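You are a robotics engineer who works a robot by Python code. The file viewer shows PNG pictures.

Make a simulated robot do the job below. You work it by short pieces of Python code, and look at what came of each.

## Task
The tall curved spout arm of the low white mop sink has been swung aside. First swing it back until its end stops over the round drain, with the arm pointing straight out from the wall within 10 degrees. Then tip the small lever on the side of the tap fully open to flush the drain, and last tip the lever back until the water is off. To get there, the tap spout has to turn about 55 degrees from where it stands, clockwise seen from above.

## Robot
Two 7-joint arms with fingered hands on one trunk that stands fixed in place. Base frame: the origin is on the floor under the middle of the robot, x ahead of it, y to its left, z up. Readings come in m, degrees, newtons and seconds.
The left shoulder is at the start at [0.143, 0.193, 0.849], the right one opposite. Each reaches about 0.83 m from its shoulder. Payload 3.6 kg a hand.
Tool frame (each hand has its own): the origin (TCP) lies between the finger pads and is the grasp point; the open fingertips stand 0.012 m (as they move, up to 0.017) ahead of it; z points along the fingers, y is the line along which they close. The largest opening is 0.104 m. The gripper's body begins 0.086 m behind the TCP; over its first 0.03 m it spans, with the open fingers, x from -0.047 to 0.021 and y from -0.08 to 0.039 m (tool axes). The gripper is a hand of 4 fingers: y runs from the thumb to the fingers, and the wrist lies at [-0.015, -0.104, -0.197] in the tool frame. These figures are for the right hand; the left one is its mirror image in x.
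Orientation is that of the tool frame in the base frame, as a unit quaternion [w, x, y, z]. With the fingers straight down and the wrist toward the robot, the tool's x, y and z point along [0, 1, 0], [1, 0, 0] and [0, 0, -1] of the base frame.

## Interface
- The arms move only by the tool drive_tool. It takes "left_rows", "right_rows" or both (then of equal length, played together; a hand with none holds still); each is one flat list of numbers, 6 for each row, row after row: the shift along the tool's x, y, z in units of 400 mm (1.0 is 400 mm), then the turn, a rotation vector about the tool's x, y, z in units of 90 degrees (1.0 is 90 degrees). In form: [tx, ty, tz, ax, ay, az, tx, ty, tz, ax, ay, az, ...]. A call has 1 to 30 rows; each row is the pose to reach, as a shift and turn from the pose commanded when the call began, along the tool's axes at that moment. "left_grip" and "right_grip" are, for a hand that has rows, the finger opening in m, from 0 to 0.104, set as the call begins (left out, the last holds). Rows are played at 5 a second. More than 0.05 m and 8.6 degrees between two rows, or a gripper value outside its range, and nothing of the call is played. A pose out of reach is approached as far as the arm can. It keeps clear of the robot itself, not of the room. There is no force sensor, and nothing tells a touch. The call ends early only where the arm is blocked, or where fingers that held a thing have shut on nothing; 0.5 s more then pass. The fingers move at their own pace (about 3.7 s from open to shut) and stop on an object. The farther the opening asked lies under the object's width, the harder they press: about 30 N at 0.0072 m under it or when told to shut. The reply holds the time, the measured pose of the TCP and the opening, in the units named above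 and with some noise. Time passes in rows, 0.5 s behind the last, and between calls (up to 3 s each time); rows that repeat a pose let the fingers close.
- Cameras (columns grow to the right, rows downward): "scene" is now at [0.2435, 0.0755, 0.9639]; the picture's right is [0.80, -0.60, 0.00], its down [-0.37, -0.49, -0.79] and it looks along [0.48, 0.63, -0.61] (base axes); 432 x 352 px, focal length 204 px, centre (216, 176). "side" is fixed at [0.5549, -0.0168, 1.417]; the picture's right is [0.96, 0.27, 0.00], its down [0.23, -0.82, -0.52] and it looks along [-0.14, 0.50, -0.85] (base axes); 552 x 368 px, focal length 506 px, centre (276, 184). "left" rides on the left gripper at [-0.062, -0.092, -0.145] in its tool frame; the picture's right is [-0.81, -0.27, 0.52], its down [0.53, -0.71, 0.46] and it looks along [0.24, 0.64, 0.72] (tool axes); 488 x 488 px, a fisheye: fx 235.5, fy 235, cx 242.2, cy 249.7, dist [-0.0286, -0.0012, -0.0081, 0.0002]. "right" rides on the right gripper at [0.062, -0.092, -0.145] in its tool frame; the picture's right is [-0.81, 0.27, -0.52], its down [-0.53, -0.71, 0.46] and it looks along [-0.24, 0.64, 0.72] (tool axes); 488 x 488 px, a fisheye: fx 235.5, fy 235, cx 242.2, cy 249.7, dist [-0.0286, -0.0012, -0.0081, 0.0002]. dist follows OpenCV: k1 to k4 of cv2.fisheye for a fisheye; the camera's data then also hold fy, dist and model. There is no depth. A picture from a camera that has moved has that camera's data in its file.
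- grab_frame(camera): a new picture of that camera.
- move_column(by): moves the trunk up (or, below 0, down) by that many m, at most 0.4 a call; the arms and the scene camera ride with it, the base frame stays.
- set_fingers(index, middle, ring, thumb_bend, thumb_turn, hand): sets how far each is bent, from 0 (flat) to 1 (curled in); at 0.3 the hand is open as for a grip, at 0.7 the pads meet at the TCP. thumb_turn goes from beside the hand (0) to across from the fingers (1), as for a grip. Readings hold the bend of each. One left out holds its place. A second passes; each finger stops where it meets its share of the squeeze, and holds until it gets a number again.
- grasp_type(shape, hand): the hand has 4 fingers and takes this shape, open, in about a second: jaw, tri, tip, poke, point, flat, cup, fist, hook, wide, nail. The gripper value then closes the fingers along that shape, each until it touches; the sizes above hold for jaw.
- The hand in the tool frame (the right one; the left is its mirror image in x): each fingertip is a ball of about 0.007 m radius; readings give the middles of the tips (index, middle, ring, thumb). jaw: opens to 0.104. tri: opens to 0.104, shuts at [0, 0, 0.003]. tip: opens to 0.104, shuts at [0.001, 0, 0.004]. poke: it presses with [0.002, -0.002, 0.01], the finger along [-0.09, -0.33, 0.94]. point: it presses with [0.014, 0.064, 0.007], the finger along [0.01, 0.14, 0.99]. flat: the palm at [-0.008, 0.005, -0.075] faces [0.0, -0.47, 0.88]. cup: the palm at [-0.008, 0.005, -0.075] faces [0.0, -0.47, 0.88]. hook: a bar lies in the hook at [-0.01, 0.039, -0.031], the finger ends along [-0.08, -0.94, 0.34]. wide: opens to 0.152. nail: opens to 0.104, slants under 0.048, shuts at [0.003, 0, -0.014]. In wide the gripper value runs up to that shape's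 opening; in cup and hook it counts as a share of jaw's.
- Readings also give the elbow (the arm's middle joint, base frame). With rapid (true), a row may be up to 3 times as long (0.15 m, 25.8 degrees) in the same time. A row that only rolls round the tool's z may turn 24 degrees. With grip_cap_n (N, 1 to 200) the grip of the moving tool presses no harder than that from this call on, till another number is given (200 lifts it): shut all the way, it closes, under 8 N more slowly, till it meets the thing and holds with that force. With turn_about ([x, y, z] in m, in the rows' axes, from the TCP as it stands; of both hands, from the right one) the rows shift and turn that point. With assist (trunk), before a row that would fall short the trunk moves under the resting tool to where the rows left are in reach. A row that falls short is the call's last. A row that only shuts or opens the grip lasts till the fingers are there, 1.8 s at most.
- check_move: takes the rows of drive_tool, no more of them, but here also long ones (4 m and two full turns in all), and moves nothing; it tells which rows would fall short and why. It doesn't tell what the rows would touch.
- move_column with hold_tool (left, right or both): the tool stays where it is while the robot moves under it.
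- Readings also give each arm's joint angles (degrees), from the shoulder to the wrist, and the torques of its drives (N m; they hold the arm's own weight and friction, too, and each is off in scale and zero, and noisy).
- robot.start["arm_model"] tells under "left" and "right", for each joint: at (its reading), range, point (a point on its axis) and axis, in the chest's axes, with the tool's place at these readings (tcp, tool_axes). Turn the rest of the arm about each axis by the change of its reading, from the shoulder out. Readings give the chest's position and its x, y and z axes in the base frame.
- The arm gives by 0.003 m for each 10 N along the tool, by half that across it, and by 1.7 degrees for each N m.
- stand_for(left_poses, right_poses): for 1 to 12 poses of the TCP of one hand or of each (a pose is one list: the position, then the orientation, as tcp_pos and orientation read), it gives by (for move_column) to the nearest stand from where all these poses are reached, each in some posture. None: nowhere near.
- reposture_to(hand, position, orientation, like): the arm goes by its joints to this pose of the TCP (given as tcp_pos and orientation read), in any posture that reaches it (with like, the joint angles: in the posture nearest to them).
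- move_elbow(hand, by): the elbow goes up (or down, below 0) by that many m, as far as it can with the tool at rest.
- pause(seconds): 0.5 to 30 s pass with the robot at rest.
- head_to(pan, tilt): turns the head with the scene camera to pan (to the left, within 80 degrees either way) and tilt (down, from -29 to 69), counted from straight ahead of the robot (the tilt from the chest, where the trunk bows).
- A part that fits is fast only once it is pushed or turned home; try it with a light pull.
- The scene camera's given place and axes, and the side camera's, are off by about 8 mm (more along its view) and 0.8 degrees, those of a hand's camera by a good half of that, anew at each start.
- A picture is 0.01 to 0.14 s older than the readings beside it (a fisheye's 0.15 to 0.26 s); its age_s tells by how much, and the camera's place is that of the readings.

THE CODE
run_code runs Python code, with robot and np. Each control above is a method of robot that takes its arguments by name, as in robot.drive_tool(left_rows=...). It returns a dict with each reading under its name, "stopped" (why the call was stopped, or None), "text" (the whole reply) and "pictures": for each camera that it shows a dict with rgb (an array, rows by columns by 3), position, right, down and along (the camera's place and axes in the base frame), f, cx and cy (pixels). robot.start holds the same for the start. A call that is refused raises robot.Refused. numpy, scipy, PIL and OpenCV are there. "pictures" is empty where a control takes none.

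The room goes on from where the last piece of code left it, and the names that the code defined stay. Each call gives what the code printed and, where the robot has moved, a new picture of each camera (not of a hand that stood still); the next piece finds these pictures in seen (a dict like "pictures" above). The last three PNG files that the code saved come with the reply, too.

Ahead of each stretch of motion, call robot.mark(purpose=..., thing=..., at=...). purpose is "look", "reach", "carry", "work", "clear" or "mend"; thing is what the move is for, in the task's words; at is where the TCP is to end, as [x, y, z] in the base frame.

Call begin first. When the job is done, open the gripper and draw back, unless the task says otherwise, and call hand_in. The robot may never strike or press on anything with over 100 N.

Request:
begin()

```text
The code runs in /workdir/runs/start0.
clock: 0.0
left_tcp_pos: [0.3891, 0.4329, 0.9047]
left_orientation: [0.0, 0.708, 0.706, -0.001]
left_gripper_width: 0.1035
left_shape: jaw
left_bend: [0.3, 0.3, 0.3, 0.3, 0.97]
left_fingertips: [[-0.0051, 0.058, 0.0031], [0.0105, 0.0593, 0.0042], [0.0269, 0.0597, 0.0002], [0.0006, -0.0589, 0.0024]]
left_joint angles: [39.6, 85.3, 68.3, 111.7, 96.4, -114.6, 19.1]
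left_joint torques: [4.51, 12.87, 3.29, -0.72, -0.33, 0.74, -0.01]
left_elbow: [0.1553, 0.5072, 0.8521]
right_tcp_pos: [0.4601, 0.0701, 0.9046]
right_orientation: [0.0, 0.707, 0.707, -0.001]
right_gripper_width: 0.1036
right_shape: jaw
right_bend: [0.3, 0.3, 0.3, 0.3, 0.97]
right_fingertips: [[0.0058, 0.0584, 0.0032], [-0.0105, 0.0596, 0.0042], [-0.0281, 0.0589, -0.0003], [-0.0006, -0.0587, 0.0023]]
right_joint angles: [161.9, 7.7, -65.1, 105.0, -94.9, 115.1, -86.1]
right_joint torques: [13.74, 1.8, 5.13, -2.4, -0.6, -0.04, 0.09]
right_elbow: [0.4176, -0.2073, 1.0007]
trunk travel left (down, up): [-0.09, 0.446]
chest position: [0.1285, -0.0006, 0.864]
chest axes: [[0.6994, -0.0003, -0.7147], [0.0004, 1.0, 0.0], [0.7147, -0.0003, 0.6994]]
head pan, tilt: [52.9, 37.8]
at 0 s; pictures: scene, right, left, side
```

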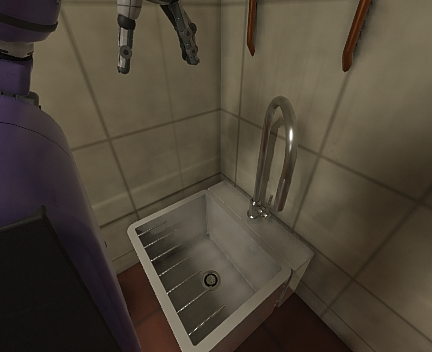

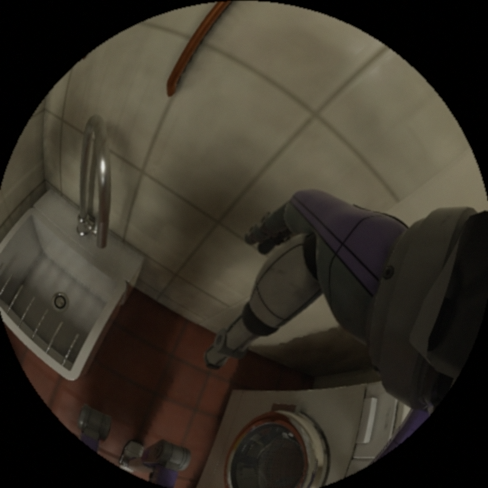

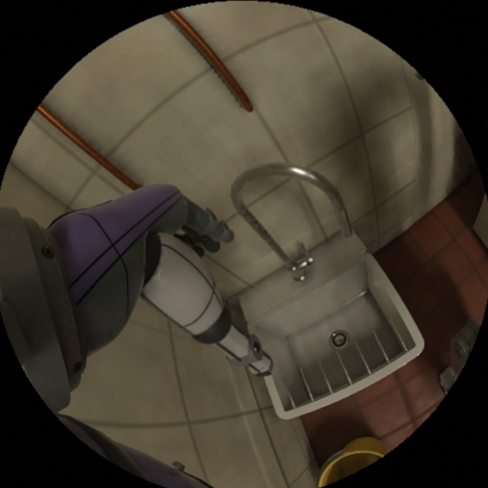

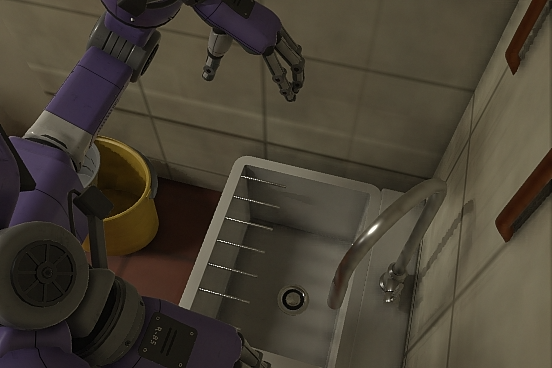

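```python
from PIL import Image
import cv2, json
S=robot.start
print({k:v for k,v in S.items() if k not in('pictures','text')})
P0=S['pictures']
for k,p in P0.items():
    print(k,{a:b for a,b in p.items() if a!='rgb'})
def crop(p,box,s,name,gain=1.5):
    im=Image.fromarray(np.clip(p['rgb'].astype(float)*gain,0,255).astype(np.uint8)).crop(box)
    im=im.resize((im.width*s,im.height*s),Image.BICUBIC); im.save(name)
crop(P0['side'],(260,160,480,368),5,'a.png')
crop(P0['scene'],(180,80,330,300),5,'b.png')
crop(P0['left'],(215,145,435,365),5,'c.png')
```

```text
{'stopped': None, 'clock': 0.0, 'left_tcp_pos': [0.3891, 0.4329, 0.9047], 'left_orientation': [0.0, 0.708, 0.706, -0.001], 'left_gripper_width': 0.1035, 'left_shape': 'jaw', 'left_bend': [0.3, 0.3, 0.3, 0.3, 0.97], 'left_fingertips': [[-0.0051, 0.058, 0.0031], [0.0105, 0.0593, 0.0042], [0.0269, 0.0597, 0.0002], [0.0006, -0.0589, 0.0024]], 'left_joint angles': [39.6, 85.3, 68.3, 111.7, 96.4, -114.6, 19.1], 'left_joint torques': [4.51, 12.87, 3.29, -0.72, -0.33, 0.74, -0.01], 'left_elbow': [0.1553, 0.5072, 0.8521], 'right_tcp_pos': [0.4601, 0.0701, 0.9046], 'right_orientation': [0.0, 0.707, 0.707, -0.001], 'right_gripper_width': 0.1036, 'right_shape': 'jaw', 'right_bend': [0.3, 0.3, 0.3, 0.3, 0.97], 'right_fingertips': [[0.0058, 0.0584, 0.0032], [-0.0105, 0.0596, 0.0042], [-0.0281, 0.0589, -0.0003], [-0.0006, -0.0587, 0.0023]], 'right_joint angles': [161.9, 7.7, -65.1, 105.0, -94.9, 115.1, -86.1], 'right_joint torques': [13.74, 1.8, 5.13, -2.4, -0.6, -0.04, 0.09], 'right_elbow': [0.4176, -0.2073, 1.0007], 'trunk travel left (down, up)': [-0.09, 0.446], 'chest position': [0.1285, -0.0006, 0.864], 'chest axes': [[0.6994, -0.0003, -0.7147], [0.0004, 1.0, 0.0], [0.7147, -0.0003, 0.6994]], 'head pan, tilt': [52.9, 37.8],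 'arm_model': {'left': {'at': [39.62, 85.27, 68.25, 111.69, 96.41, -114.61, 19.07], 'range': [[-66.0, 170.0], [-23.0, 147.0], [-147.0, 147.0], [2.0, 144.0], [-164.0, 164.0], [-115.0, 115.0], [-172.0, 172.0]], 'point': [[0.02, 0.1246, 0.0], [0.02, 0.1926, 0.0], [0.0249, 0.2859, -0.0059], [0.0275, 0.5058, 0.0078], [-0.0022, 0.5062, 0.0998], [-0.0615, 0.448, 0.2772], [-0.007, 0.448, 0.2701]], 'axis': [[0.0, -1.0, 0.0], [0.7702, 0.0, 0.6378], [-0.0526, -0.9966, 0.0636], [0.9509, -0.0306, 0.308], [0.3028, 0.2972, -0.9055], [-0.0428, -0.945, -0.3244], [-0.9917, 0.0008, 0.1284]], 'slides': [False, False, False, False, False, False, False], 'tcp': [0.1525, 0.4329, 0.2138], 'tool_axes': [[0.0009, 1.0, 0.0005], [0.6994, -0.0009, 0.7147], [0.7147, -0.0003, -0.6994]]}, 'right': {'at': [161.88, 7.69, -65.15, 104.97, -94.9, 115.14, -86.14], 'range': [[-66.0, 170.0], [-23.0, 147.0], [-147.0, 147.0], [2.0, 144.0], [-164.0, 164.0], [-115.0, 115.0], [-172.0, 172.0]], 'point': [[0.02, -0.1246, 0.0], [0.02, -0.1926, 0.0], [0.0489, -0.2051, 0.0882], [0.1056, -0.2081, 0.301], [0.072, -0.1219, 0.3289], [-0.012, 0.055, 0.3278], [0.0426, 0.055, 0.3208]], 'axis': [[0.0, -1.0, 0.0], [0.9504, 0.0, -0.311], [0.3082, -0.1338, 0.9419], [-0.8799, -0.4165, 0.2288], [-0.429, 0.9033, -0.0055], [-0.1285, -0.067, -0.9894], [0.9917, -0.0001, -0.1288]], 'slides': [False, False, False, False, False, False, False], 'tcp': [0.202, 0.07, 0.2645], 'tool_axes': [[0.0001, 1.0, 0.0003], [0.6996, -0.0003, 0.7145], [0.7145, 0.0001, -0.6996]]}}}
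scene {'position': array([0.2435, 0.0755, 0.9639]), 'right': array([ 0.7978, -0.603 ,  0.    ]), 'down': array([-0.3698, -0.4893, -0.7898]), 'along': array([ 0.4762,  0.6301, -0.6134]), 'f': 203.5, 'cx': 216.0, 'cy': 176.0, 'age_s': 0.03}
right {'position': array([0.3691, 0.1321, 1.0492]), 'right': array([ 0.2745, -0.811 ,  0.5166]), 'down': array([-0.7144, -0.5316, -0.455 ]), 'along': array([ 0.6436, -0.2442, -0.7253]), 'f': 235.5, 'cx': 242.2, 'cy': 249.7, 'fy': 235.0, 'dist': array([-0.0286, -0.0012, -0.0081,  0.0002]), 'model': 'fisheye', 'age_s': 0.224}
left {'position': array([0.296 , 0.3715, 1.0481]), 'right': array([-0.2764, -0.8099, -0.5173]), 'down': array([-0.7124,  0.534 , -0.4554]), 'along': array([ 0.6451,  0.2426, -0.7245]), 'f': 235.5, 'cx': 242.2, 'cy': 249.7, 'fy': 235.0, 'dist': array([-0.0286, -0.0012, -0.0081,  0.0002]), 'model': 'fisheye', 'age_s': 0.233}
side {'position': array([ 0.5549, -0.0168,  1.417 ]), 'right': array([0.9626, 0.271 , 0.    ]), 'down': array([ 0.231 , -0.8207, -0.5226]), 'along': array([-0.1416,  0.5031, -0.8526]), 'f': 505.5, 'cx': 276.0, 'cy': 184.0, 'age_s': 0.058}
at 0 s; pictures: a.png, b.png, c.png
```

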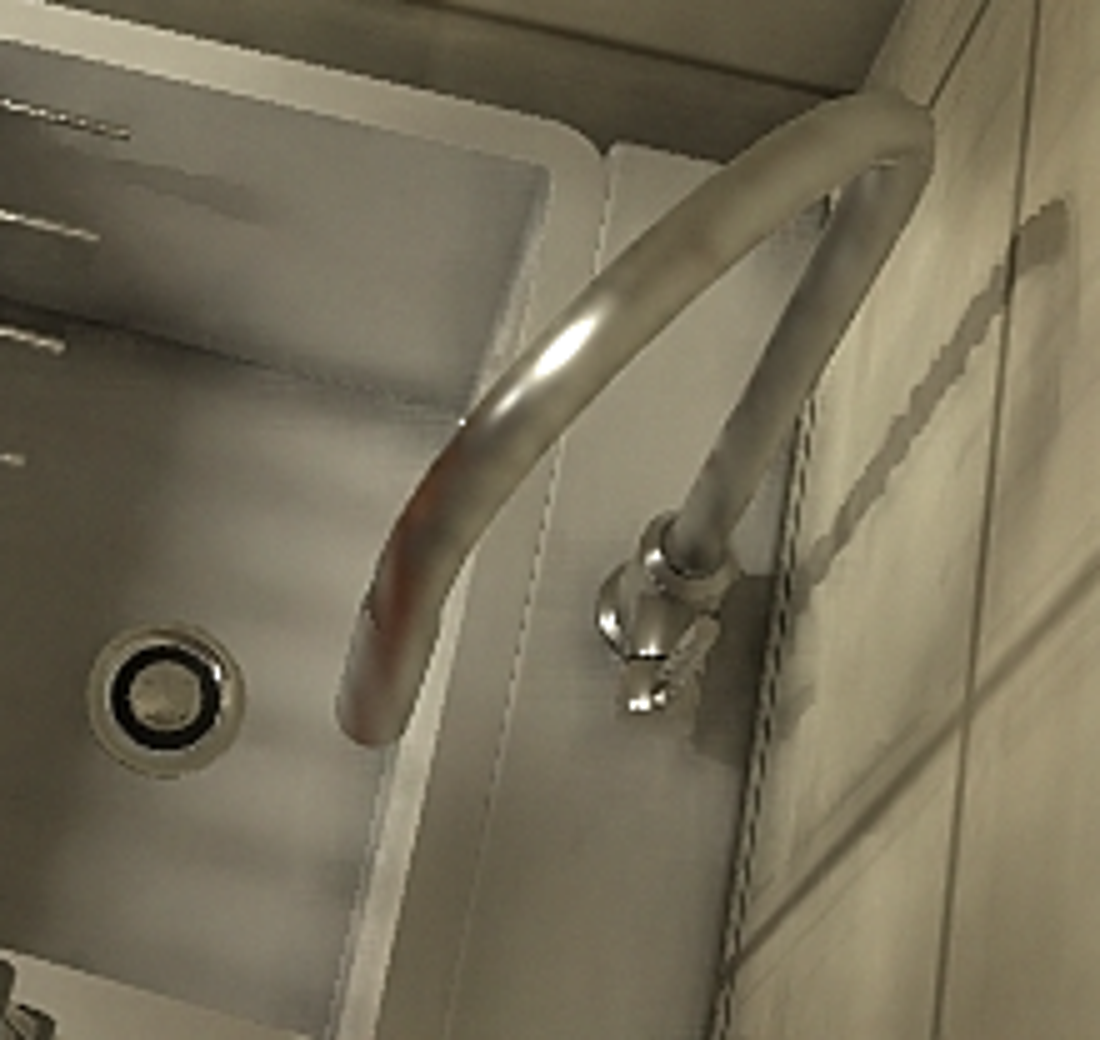

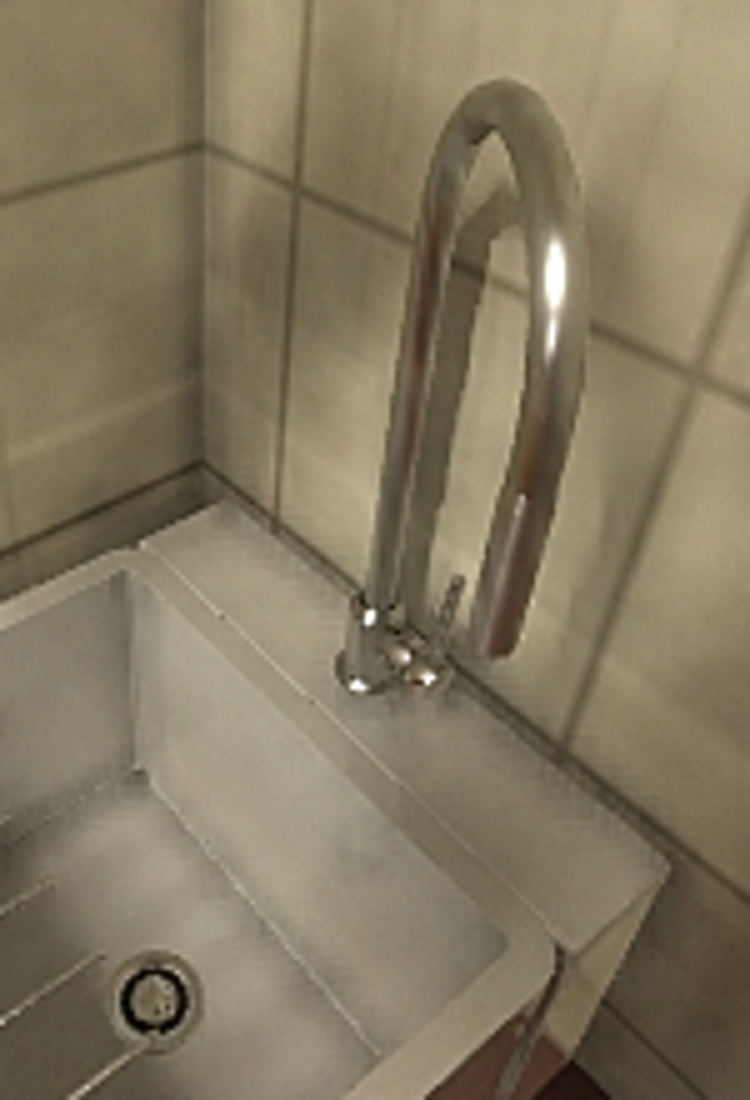

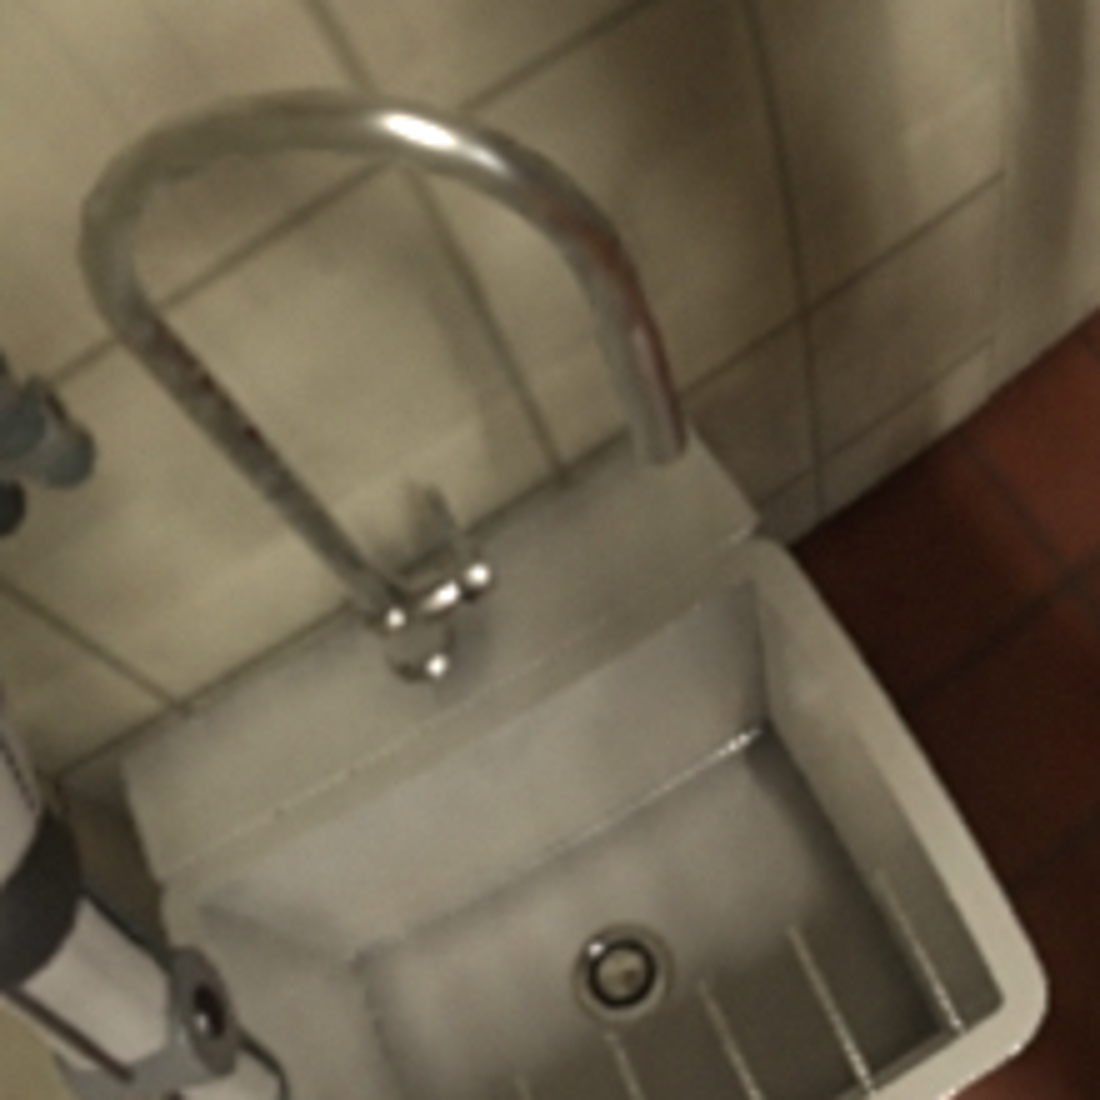

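```python
def avg(cam,n=8):
    fr=[]
    for i in range(n):
        r=robot.grab_frame(camera=cam)
        p=r['pictures'][cam]; fr.append(p['rgb'].astype(float))
    q=dict(p); q['rgb']=np.mean(fr,0); return q
A0={c:avg(c) for c in ['scene','side','left','right']}
for k,p in A0.items():
    print(k,p['position'],p['along'])
crop(A0['right'],(0,100,180,390),4,'a.png',1.8)
crop(A0['side'],(365,250,425,315),16,'b.png',1.8)
crop(A0['scene'],(235,180,295,235),16,'c.png',1.6)
```

```text
scene [0.2435 0.0755 0.9639] [ 0.4762  0.6301 -0.6134]
side [ 0.5549 -0.0168  1.417 ] [-0.1416  0.5031 -0.8526]
left [0.296  0.3715 1.0481] [ 0.6451  0.2426 -0.7245]
right [0.3691 0.1321 1.0492] [ 0.6436 -0.2442 -0.7253]
at 0 s; pictures: a.png, b.png, c.png
```

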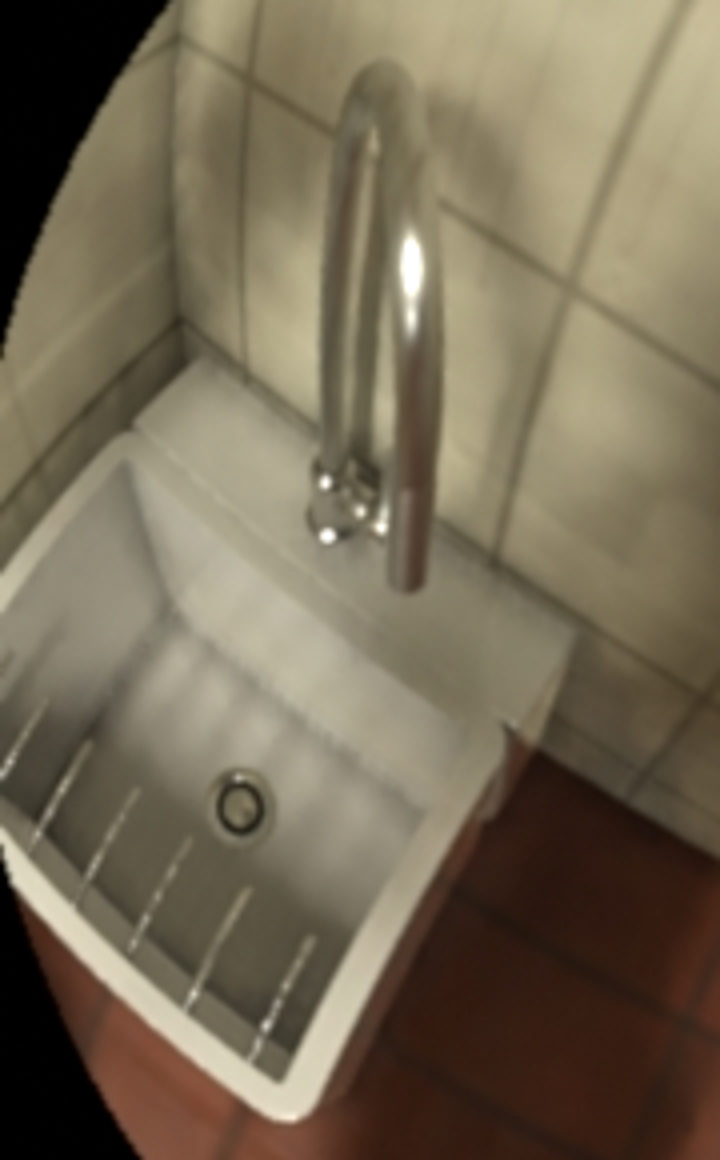

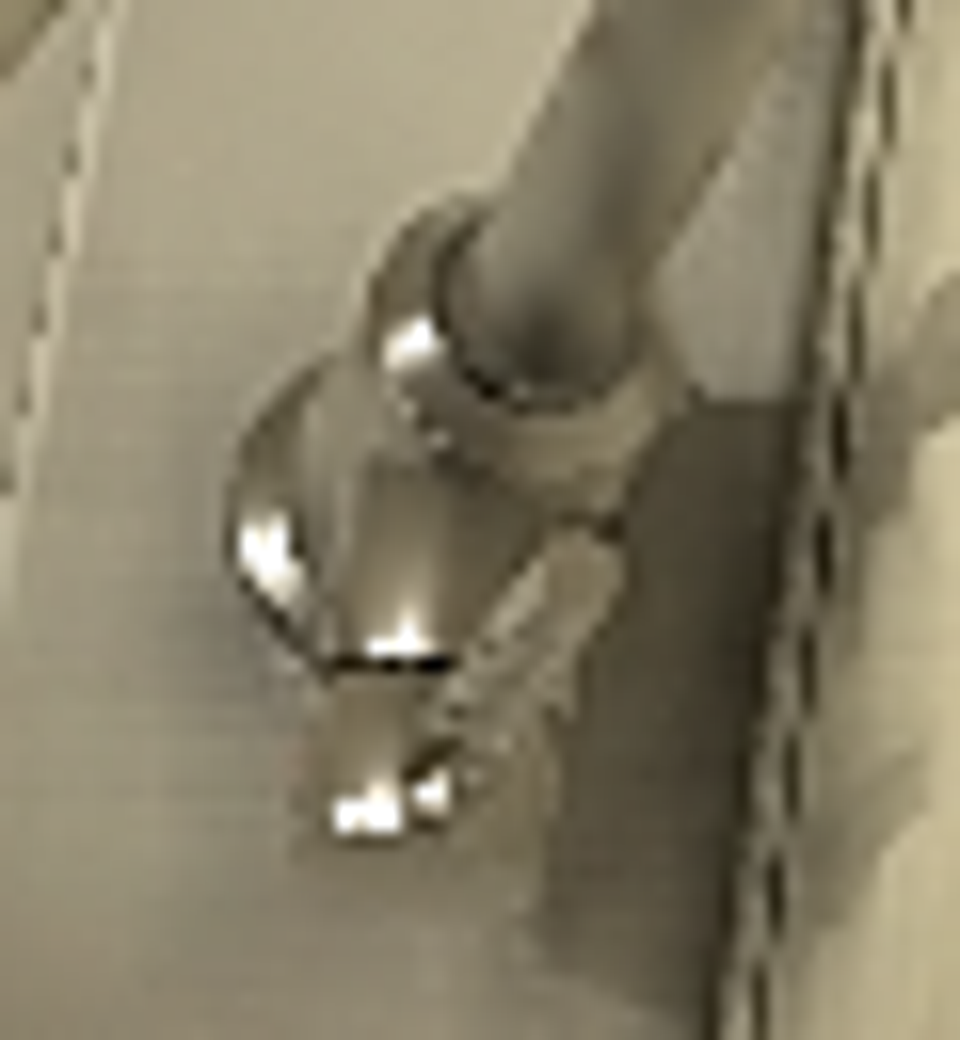

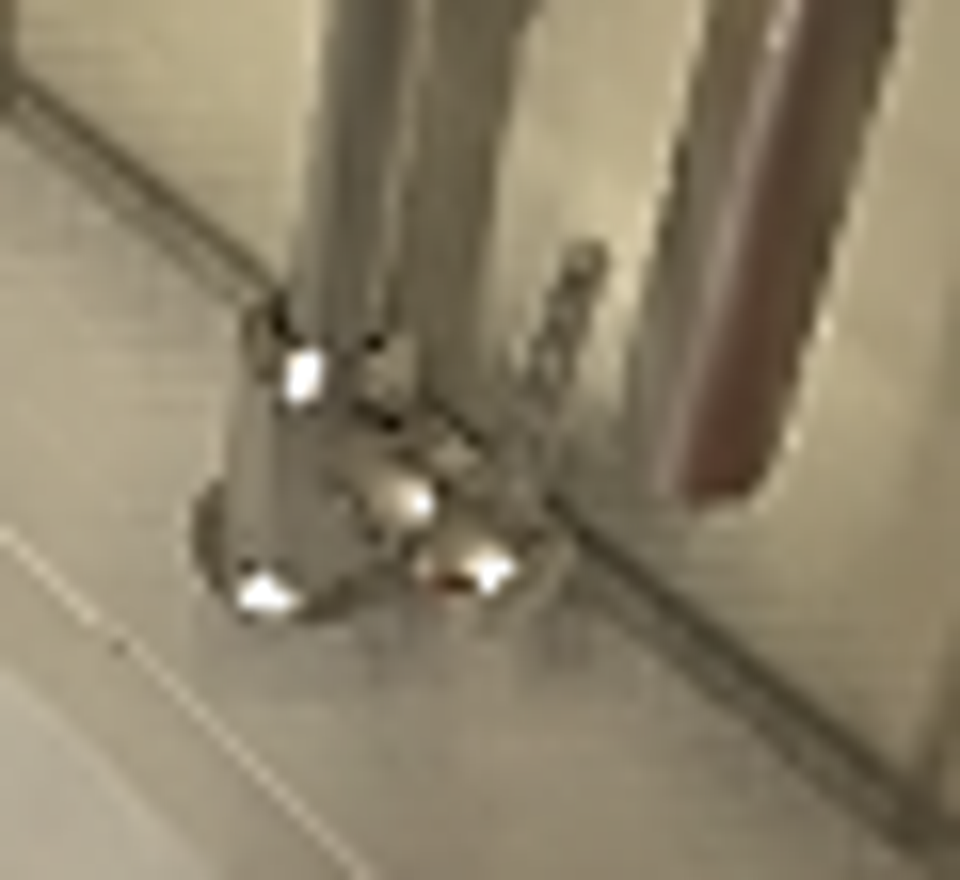

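```python
from scipy.optimize import least_squares
from scipy.spatial.transform import Rotation as Rot
def camR(p): return np.array([p['right'],p['down'],p['along']],float)
def proj(p,X):
    X=np.atleast_2d(X).astype(float)
    c=(X-p['position'])@camR(p).T
    if p.get('model')=='fisheye':
        r=np.hypot(c[:,0],c[:,1])+1e-12; th=np.arctan2(r,c[:,2]); k=p['dist']
        td=th*(1+k[0]*th**2+k[1]*th**4+k[2]*th**6+k[3]*th**8)
        return np.c_[p['cx']+p['f']*td*c[:,0]/r,p['cy']+p['fy']*td*c[:,1]/r]
    return np.c_[p['cx']+p['f']*c[:,0]/c[:,2],p['cy']+p['f']*c[:,1]/c[:,2]]
def ray(p,uv):
    if p.get('model')=='fisheye':
        x=(uv[0]-p['cx'])/p['f']; y=(uv[1]-p['cy'])/p['fy']; td=np.hypot(x,y); th=td;k=p['dist']
        for i in range(30): th=td/(1+k[0]*th**2+k[1]*th**4+k[2]*th**6+k[3]*th**8)
        d=np.array([np.sin(th)*x/td,np.sin(th)*y/td,np.cos(th)])
    else:
        d=np.array([(uv[0]-p['cx'])/p['f'],(uv[1]-p['cy'])/p['f'],1]); d/=np.linalg.norm(d)
    return camR(p).T@d
def tri(obs):
    A=np.zeros((3,3));b=np.zeros(3)
    for p,uv in obs:
        d=ray(p,uv);M=np.eye(3)-np.outer(d,d);A+=M;b+=M@p['position']
    X=np.linalg.solve(A,b)
    return X,[np.round(proj(p,X)[0]-uv,1) for p,uv in obs]
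sd=lambda x,y:(260+x/5,160+y/5)
sc=lambda x,y:(180+x/5,80+y/5)
lf=lambda x,y:(215+x/5,145+y/5)
rt=lambda x,y:(x/4,100+y/4)
pts={
'drain':dict(side=sd(166,697),scene=sc(154,1000),left=lf(622,972),right=rt(240,806)),
'end':dict(side=sd(372,715),scene=sc(492,643),left=lf(660,452),right=rt(406,582)),
'base':dict(side=sd(648,612),scene=sc(362,670),left=lf(421,655),right=rt(332,520)),
'collar':dict(side=sd(688,553),scene=sc(375,603),left=lf(388,608),right=rt(331,470)),
'levtip':dict(side=(365+590/16,250+540/16),scene=(235+590/16,180+250/16)),
'ledgeRB':dict(scene=sc(670,866),left=lf(693,427),right=rt(577,630)),
'ledgeRF':dict(scene=sc(573,953),left=lf(757,522),right=rt(520,728)),
'ledgeLF':dict(side=sd(612,145),scene=sc(140,543),left=lf(163,877),right=rt(133,423)),
'ledgeLB':dict(scene=sc(222,502),left=lf(122,765),right=rt(198,357)),
}
for k,o in pts.items():
    X,e=tri([(A0[c],np.array(uv)) for c,uv in o.items()]); print(k,X.round(4),e)
crop(A0['left'],(275,230,335,290),16,'a.png',1.6)
crop(A0['left'],(215,215,435,435),5,'b.png',1.6)
crop(A0['side'],(160,130,460,368),4,'c.png',1.6)
```

```text
drain [0.4795 0.4484 0.0298] [array([ 1.7, -0. ]), array([-2.9, -0.5]), array([ 1. , -1.1]), array([1.1, 0.3])]
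end [0.5784 0.2746 0.5778] [array([1.4, 1.6]), array([-5.,  0.]), array([ 1.3, -2.5]), array([ 1.2, -0.8])]
base [0.696  0.4462 0.3223] [array([1.6, 0.7]), array([-3.2,  0.2]), array([ 1.4, -1.9]), array([ 0.5, -0.7])]
collar [0.6969 0.4438 0.3998] [array([0.9, 0.7]), array([-3.2,  0.4]), array([ 1., -2.]), array([ 0.8, -1. ])]
levtip [0.6953 0.3699 0.4925] [array([0.1, 4.3]), array([-1.9, -1.6])]
ledgeRB [0.7419 0.1957 0.3179] [array([-4.7, -0.6]), array([-0.9, -2.6]), array([2.2, 1.7])]
ledgeRF [0.6494 0.1978 0.3012] [array([-3.4, -0.4]), array([ 0.4, -1. ]), array([ 2. , -0.4])]
ledgeLF [0.64   0.6834 0.328 ] [array([1.8, 0.6]), array([-2.6, -0.3]), array([ 1.5, -1.4]), array([ 0.4, -0.3])]
ledgeLB [0.7497 0.6951 0.3135] [array([-2.4,  0.2]), array([ 0.9, -1.1]), array([ 1.5, -1.1])]
at 0 s; pictures: a.png, b.png, c.png
```

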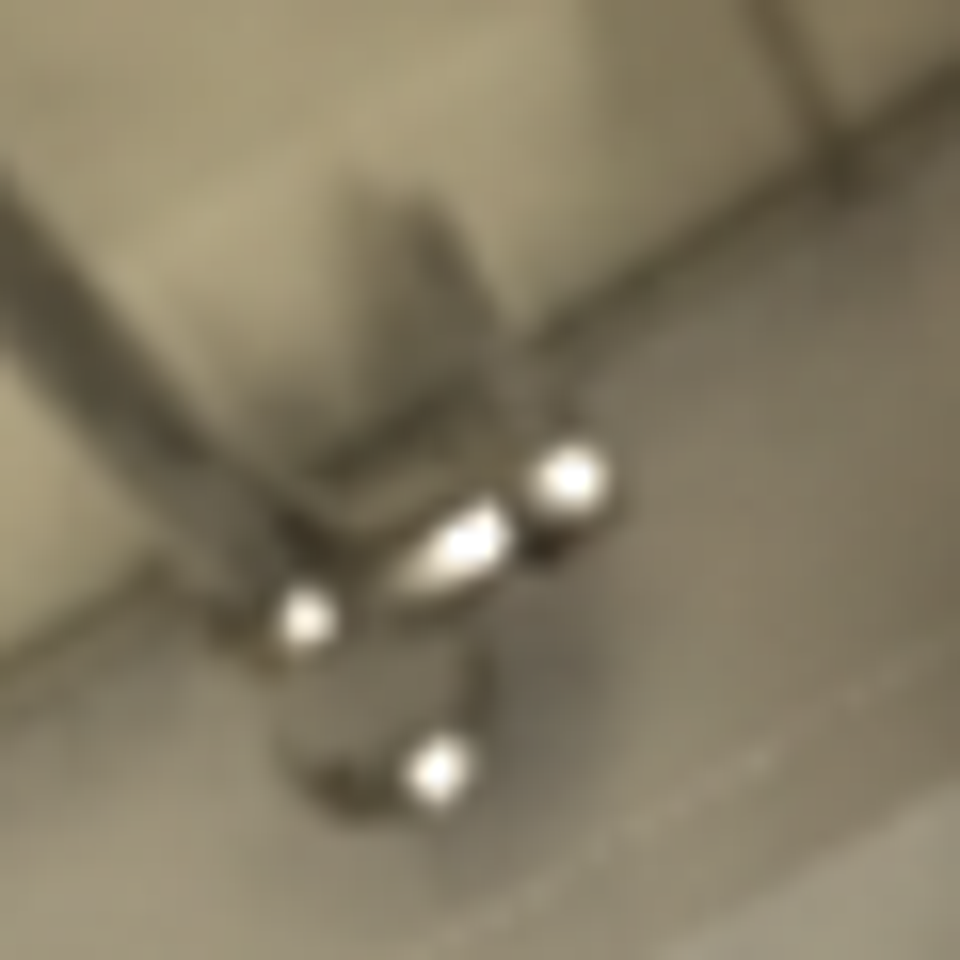

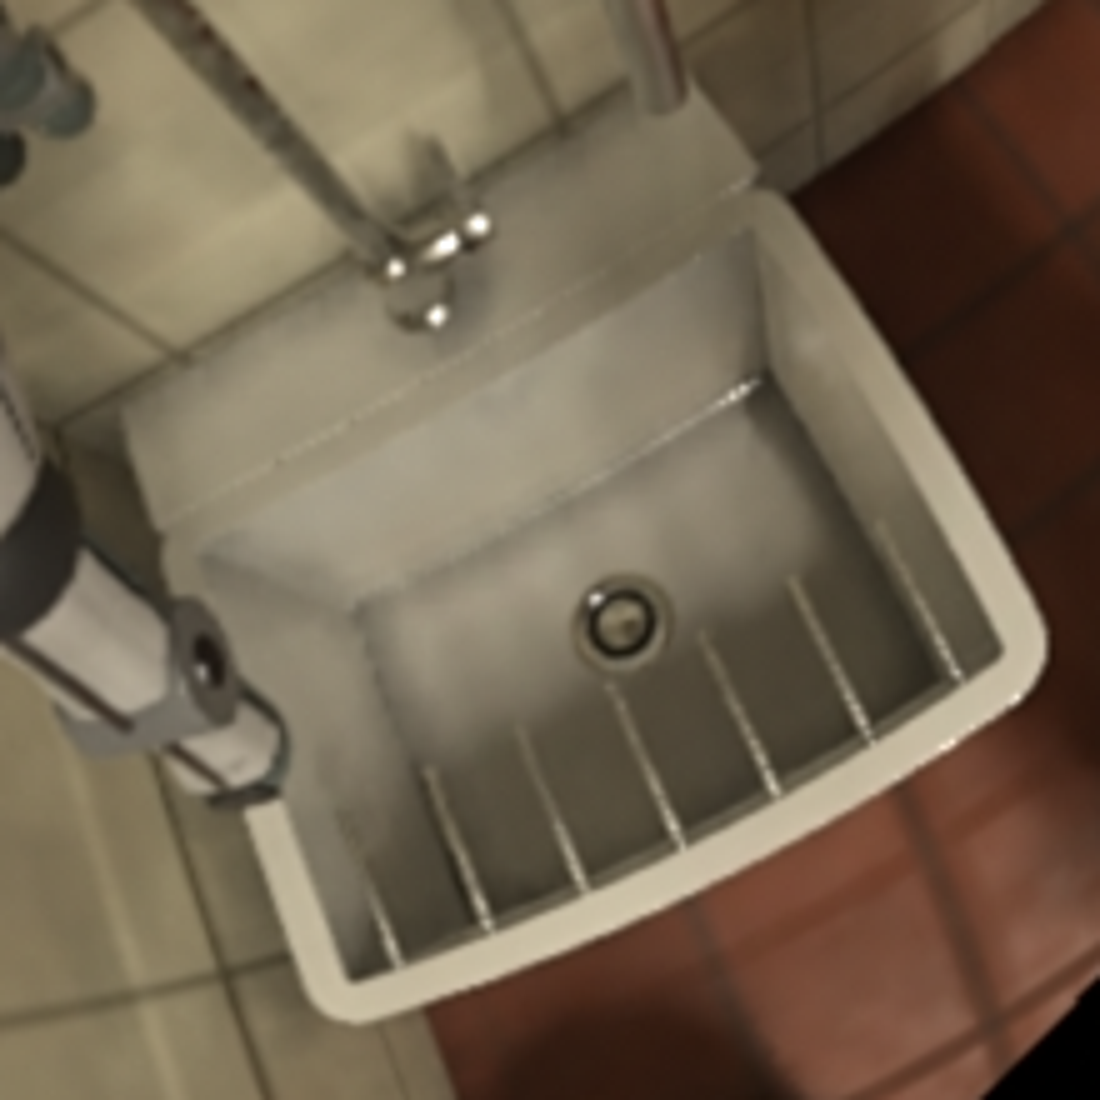

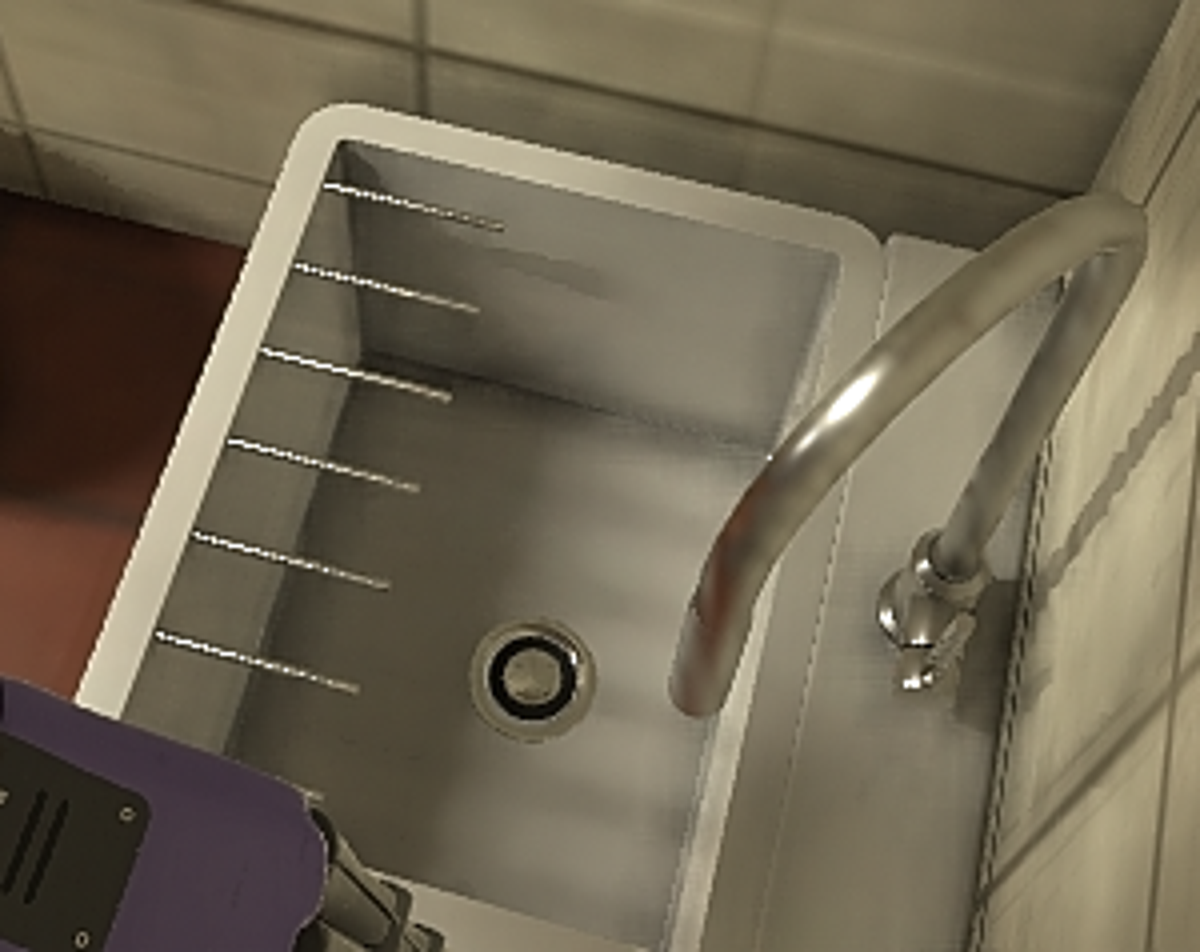

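```python
crop(A0['scene'],(110,90,370,352),4,'a.png',1.6)
crop(A0['left'],(130,0,430,300),4,'b.png',1.6)
crop(A0['right'],(0,0,300,300),4,'c.png',1.6)
```

```text
at 0 s; pictures: a.png, b.png, c.png
```

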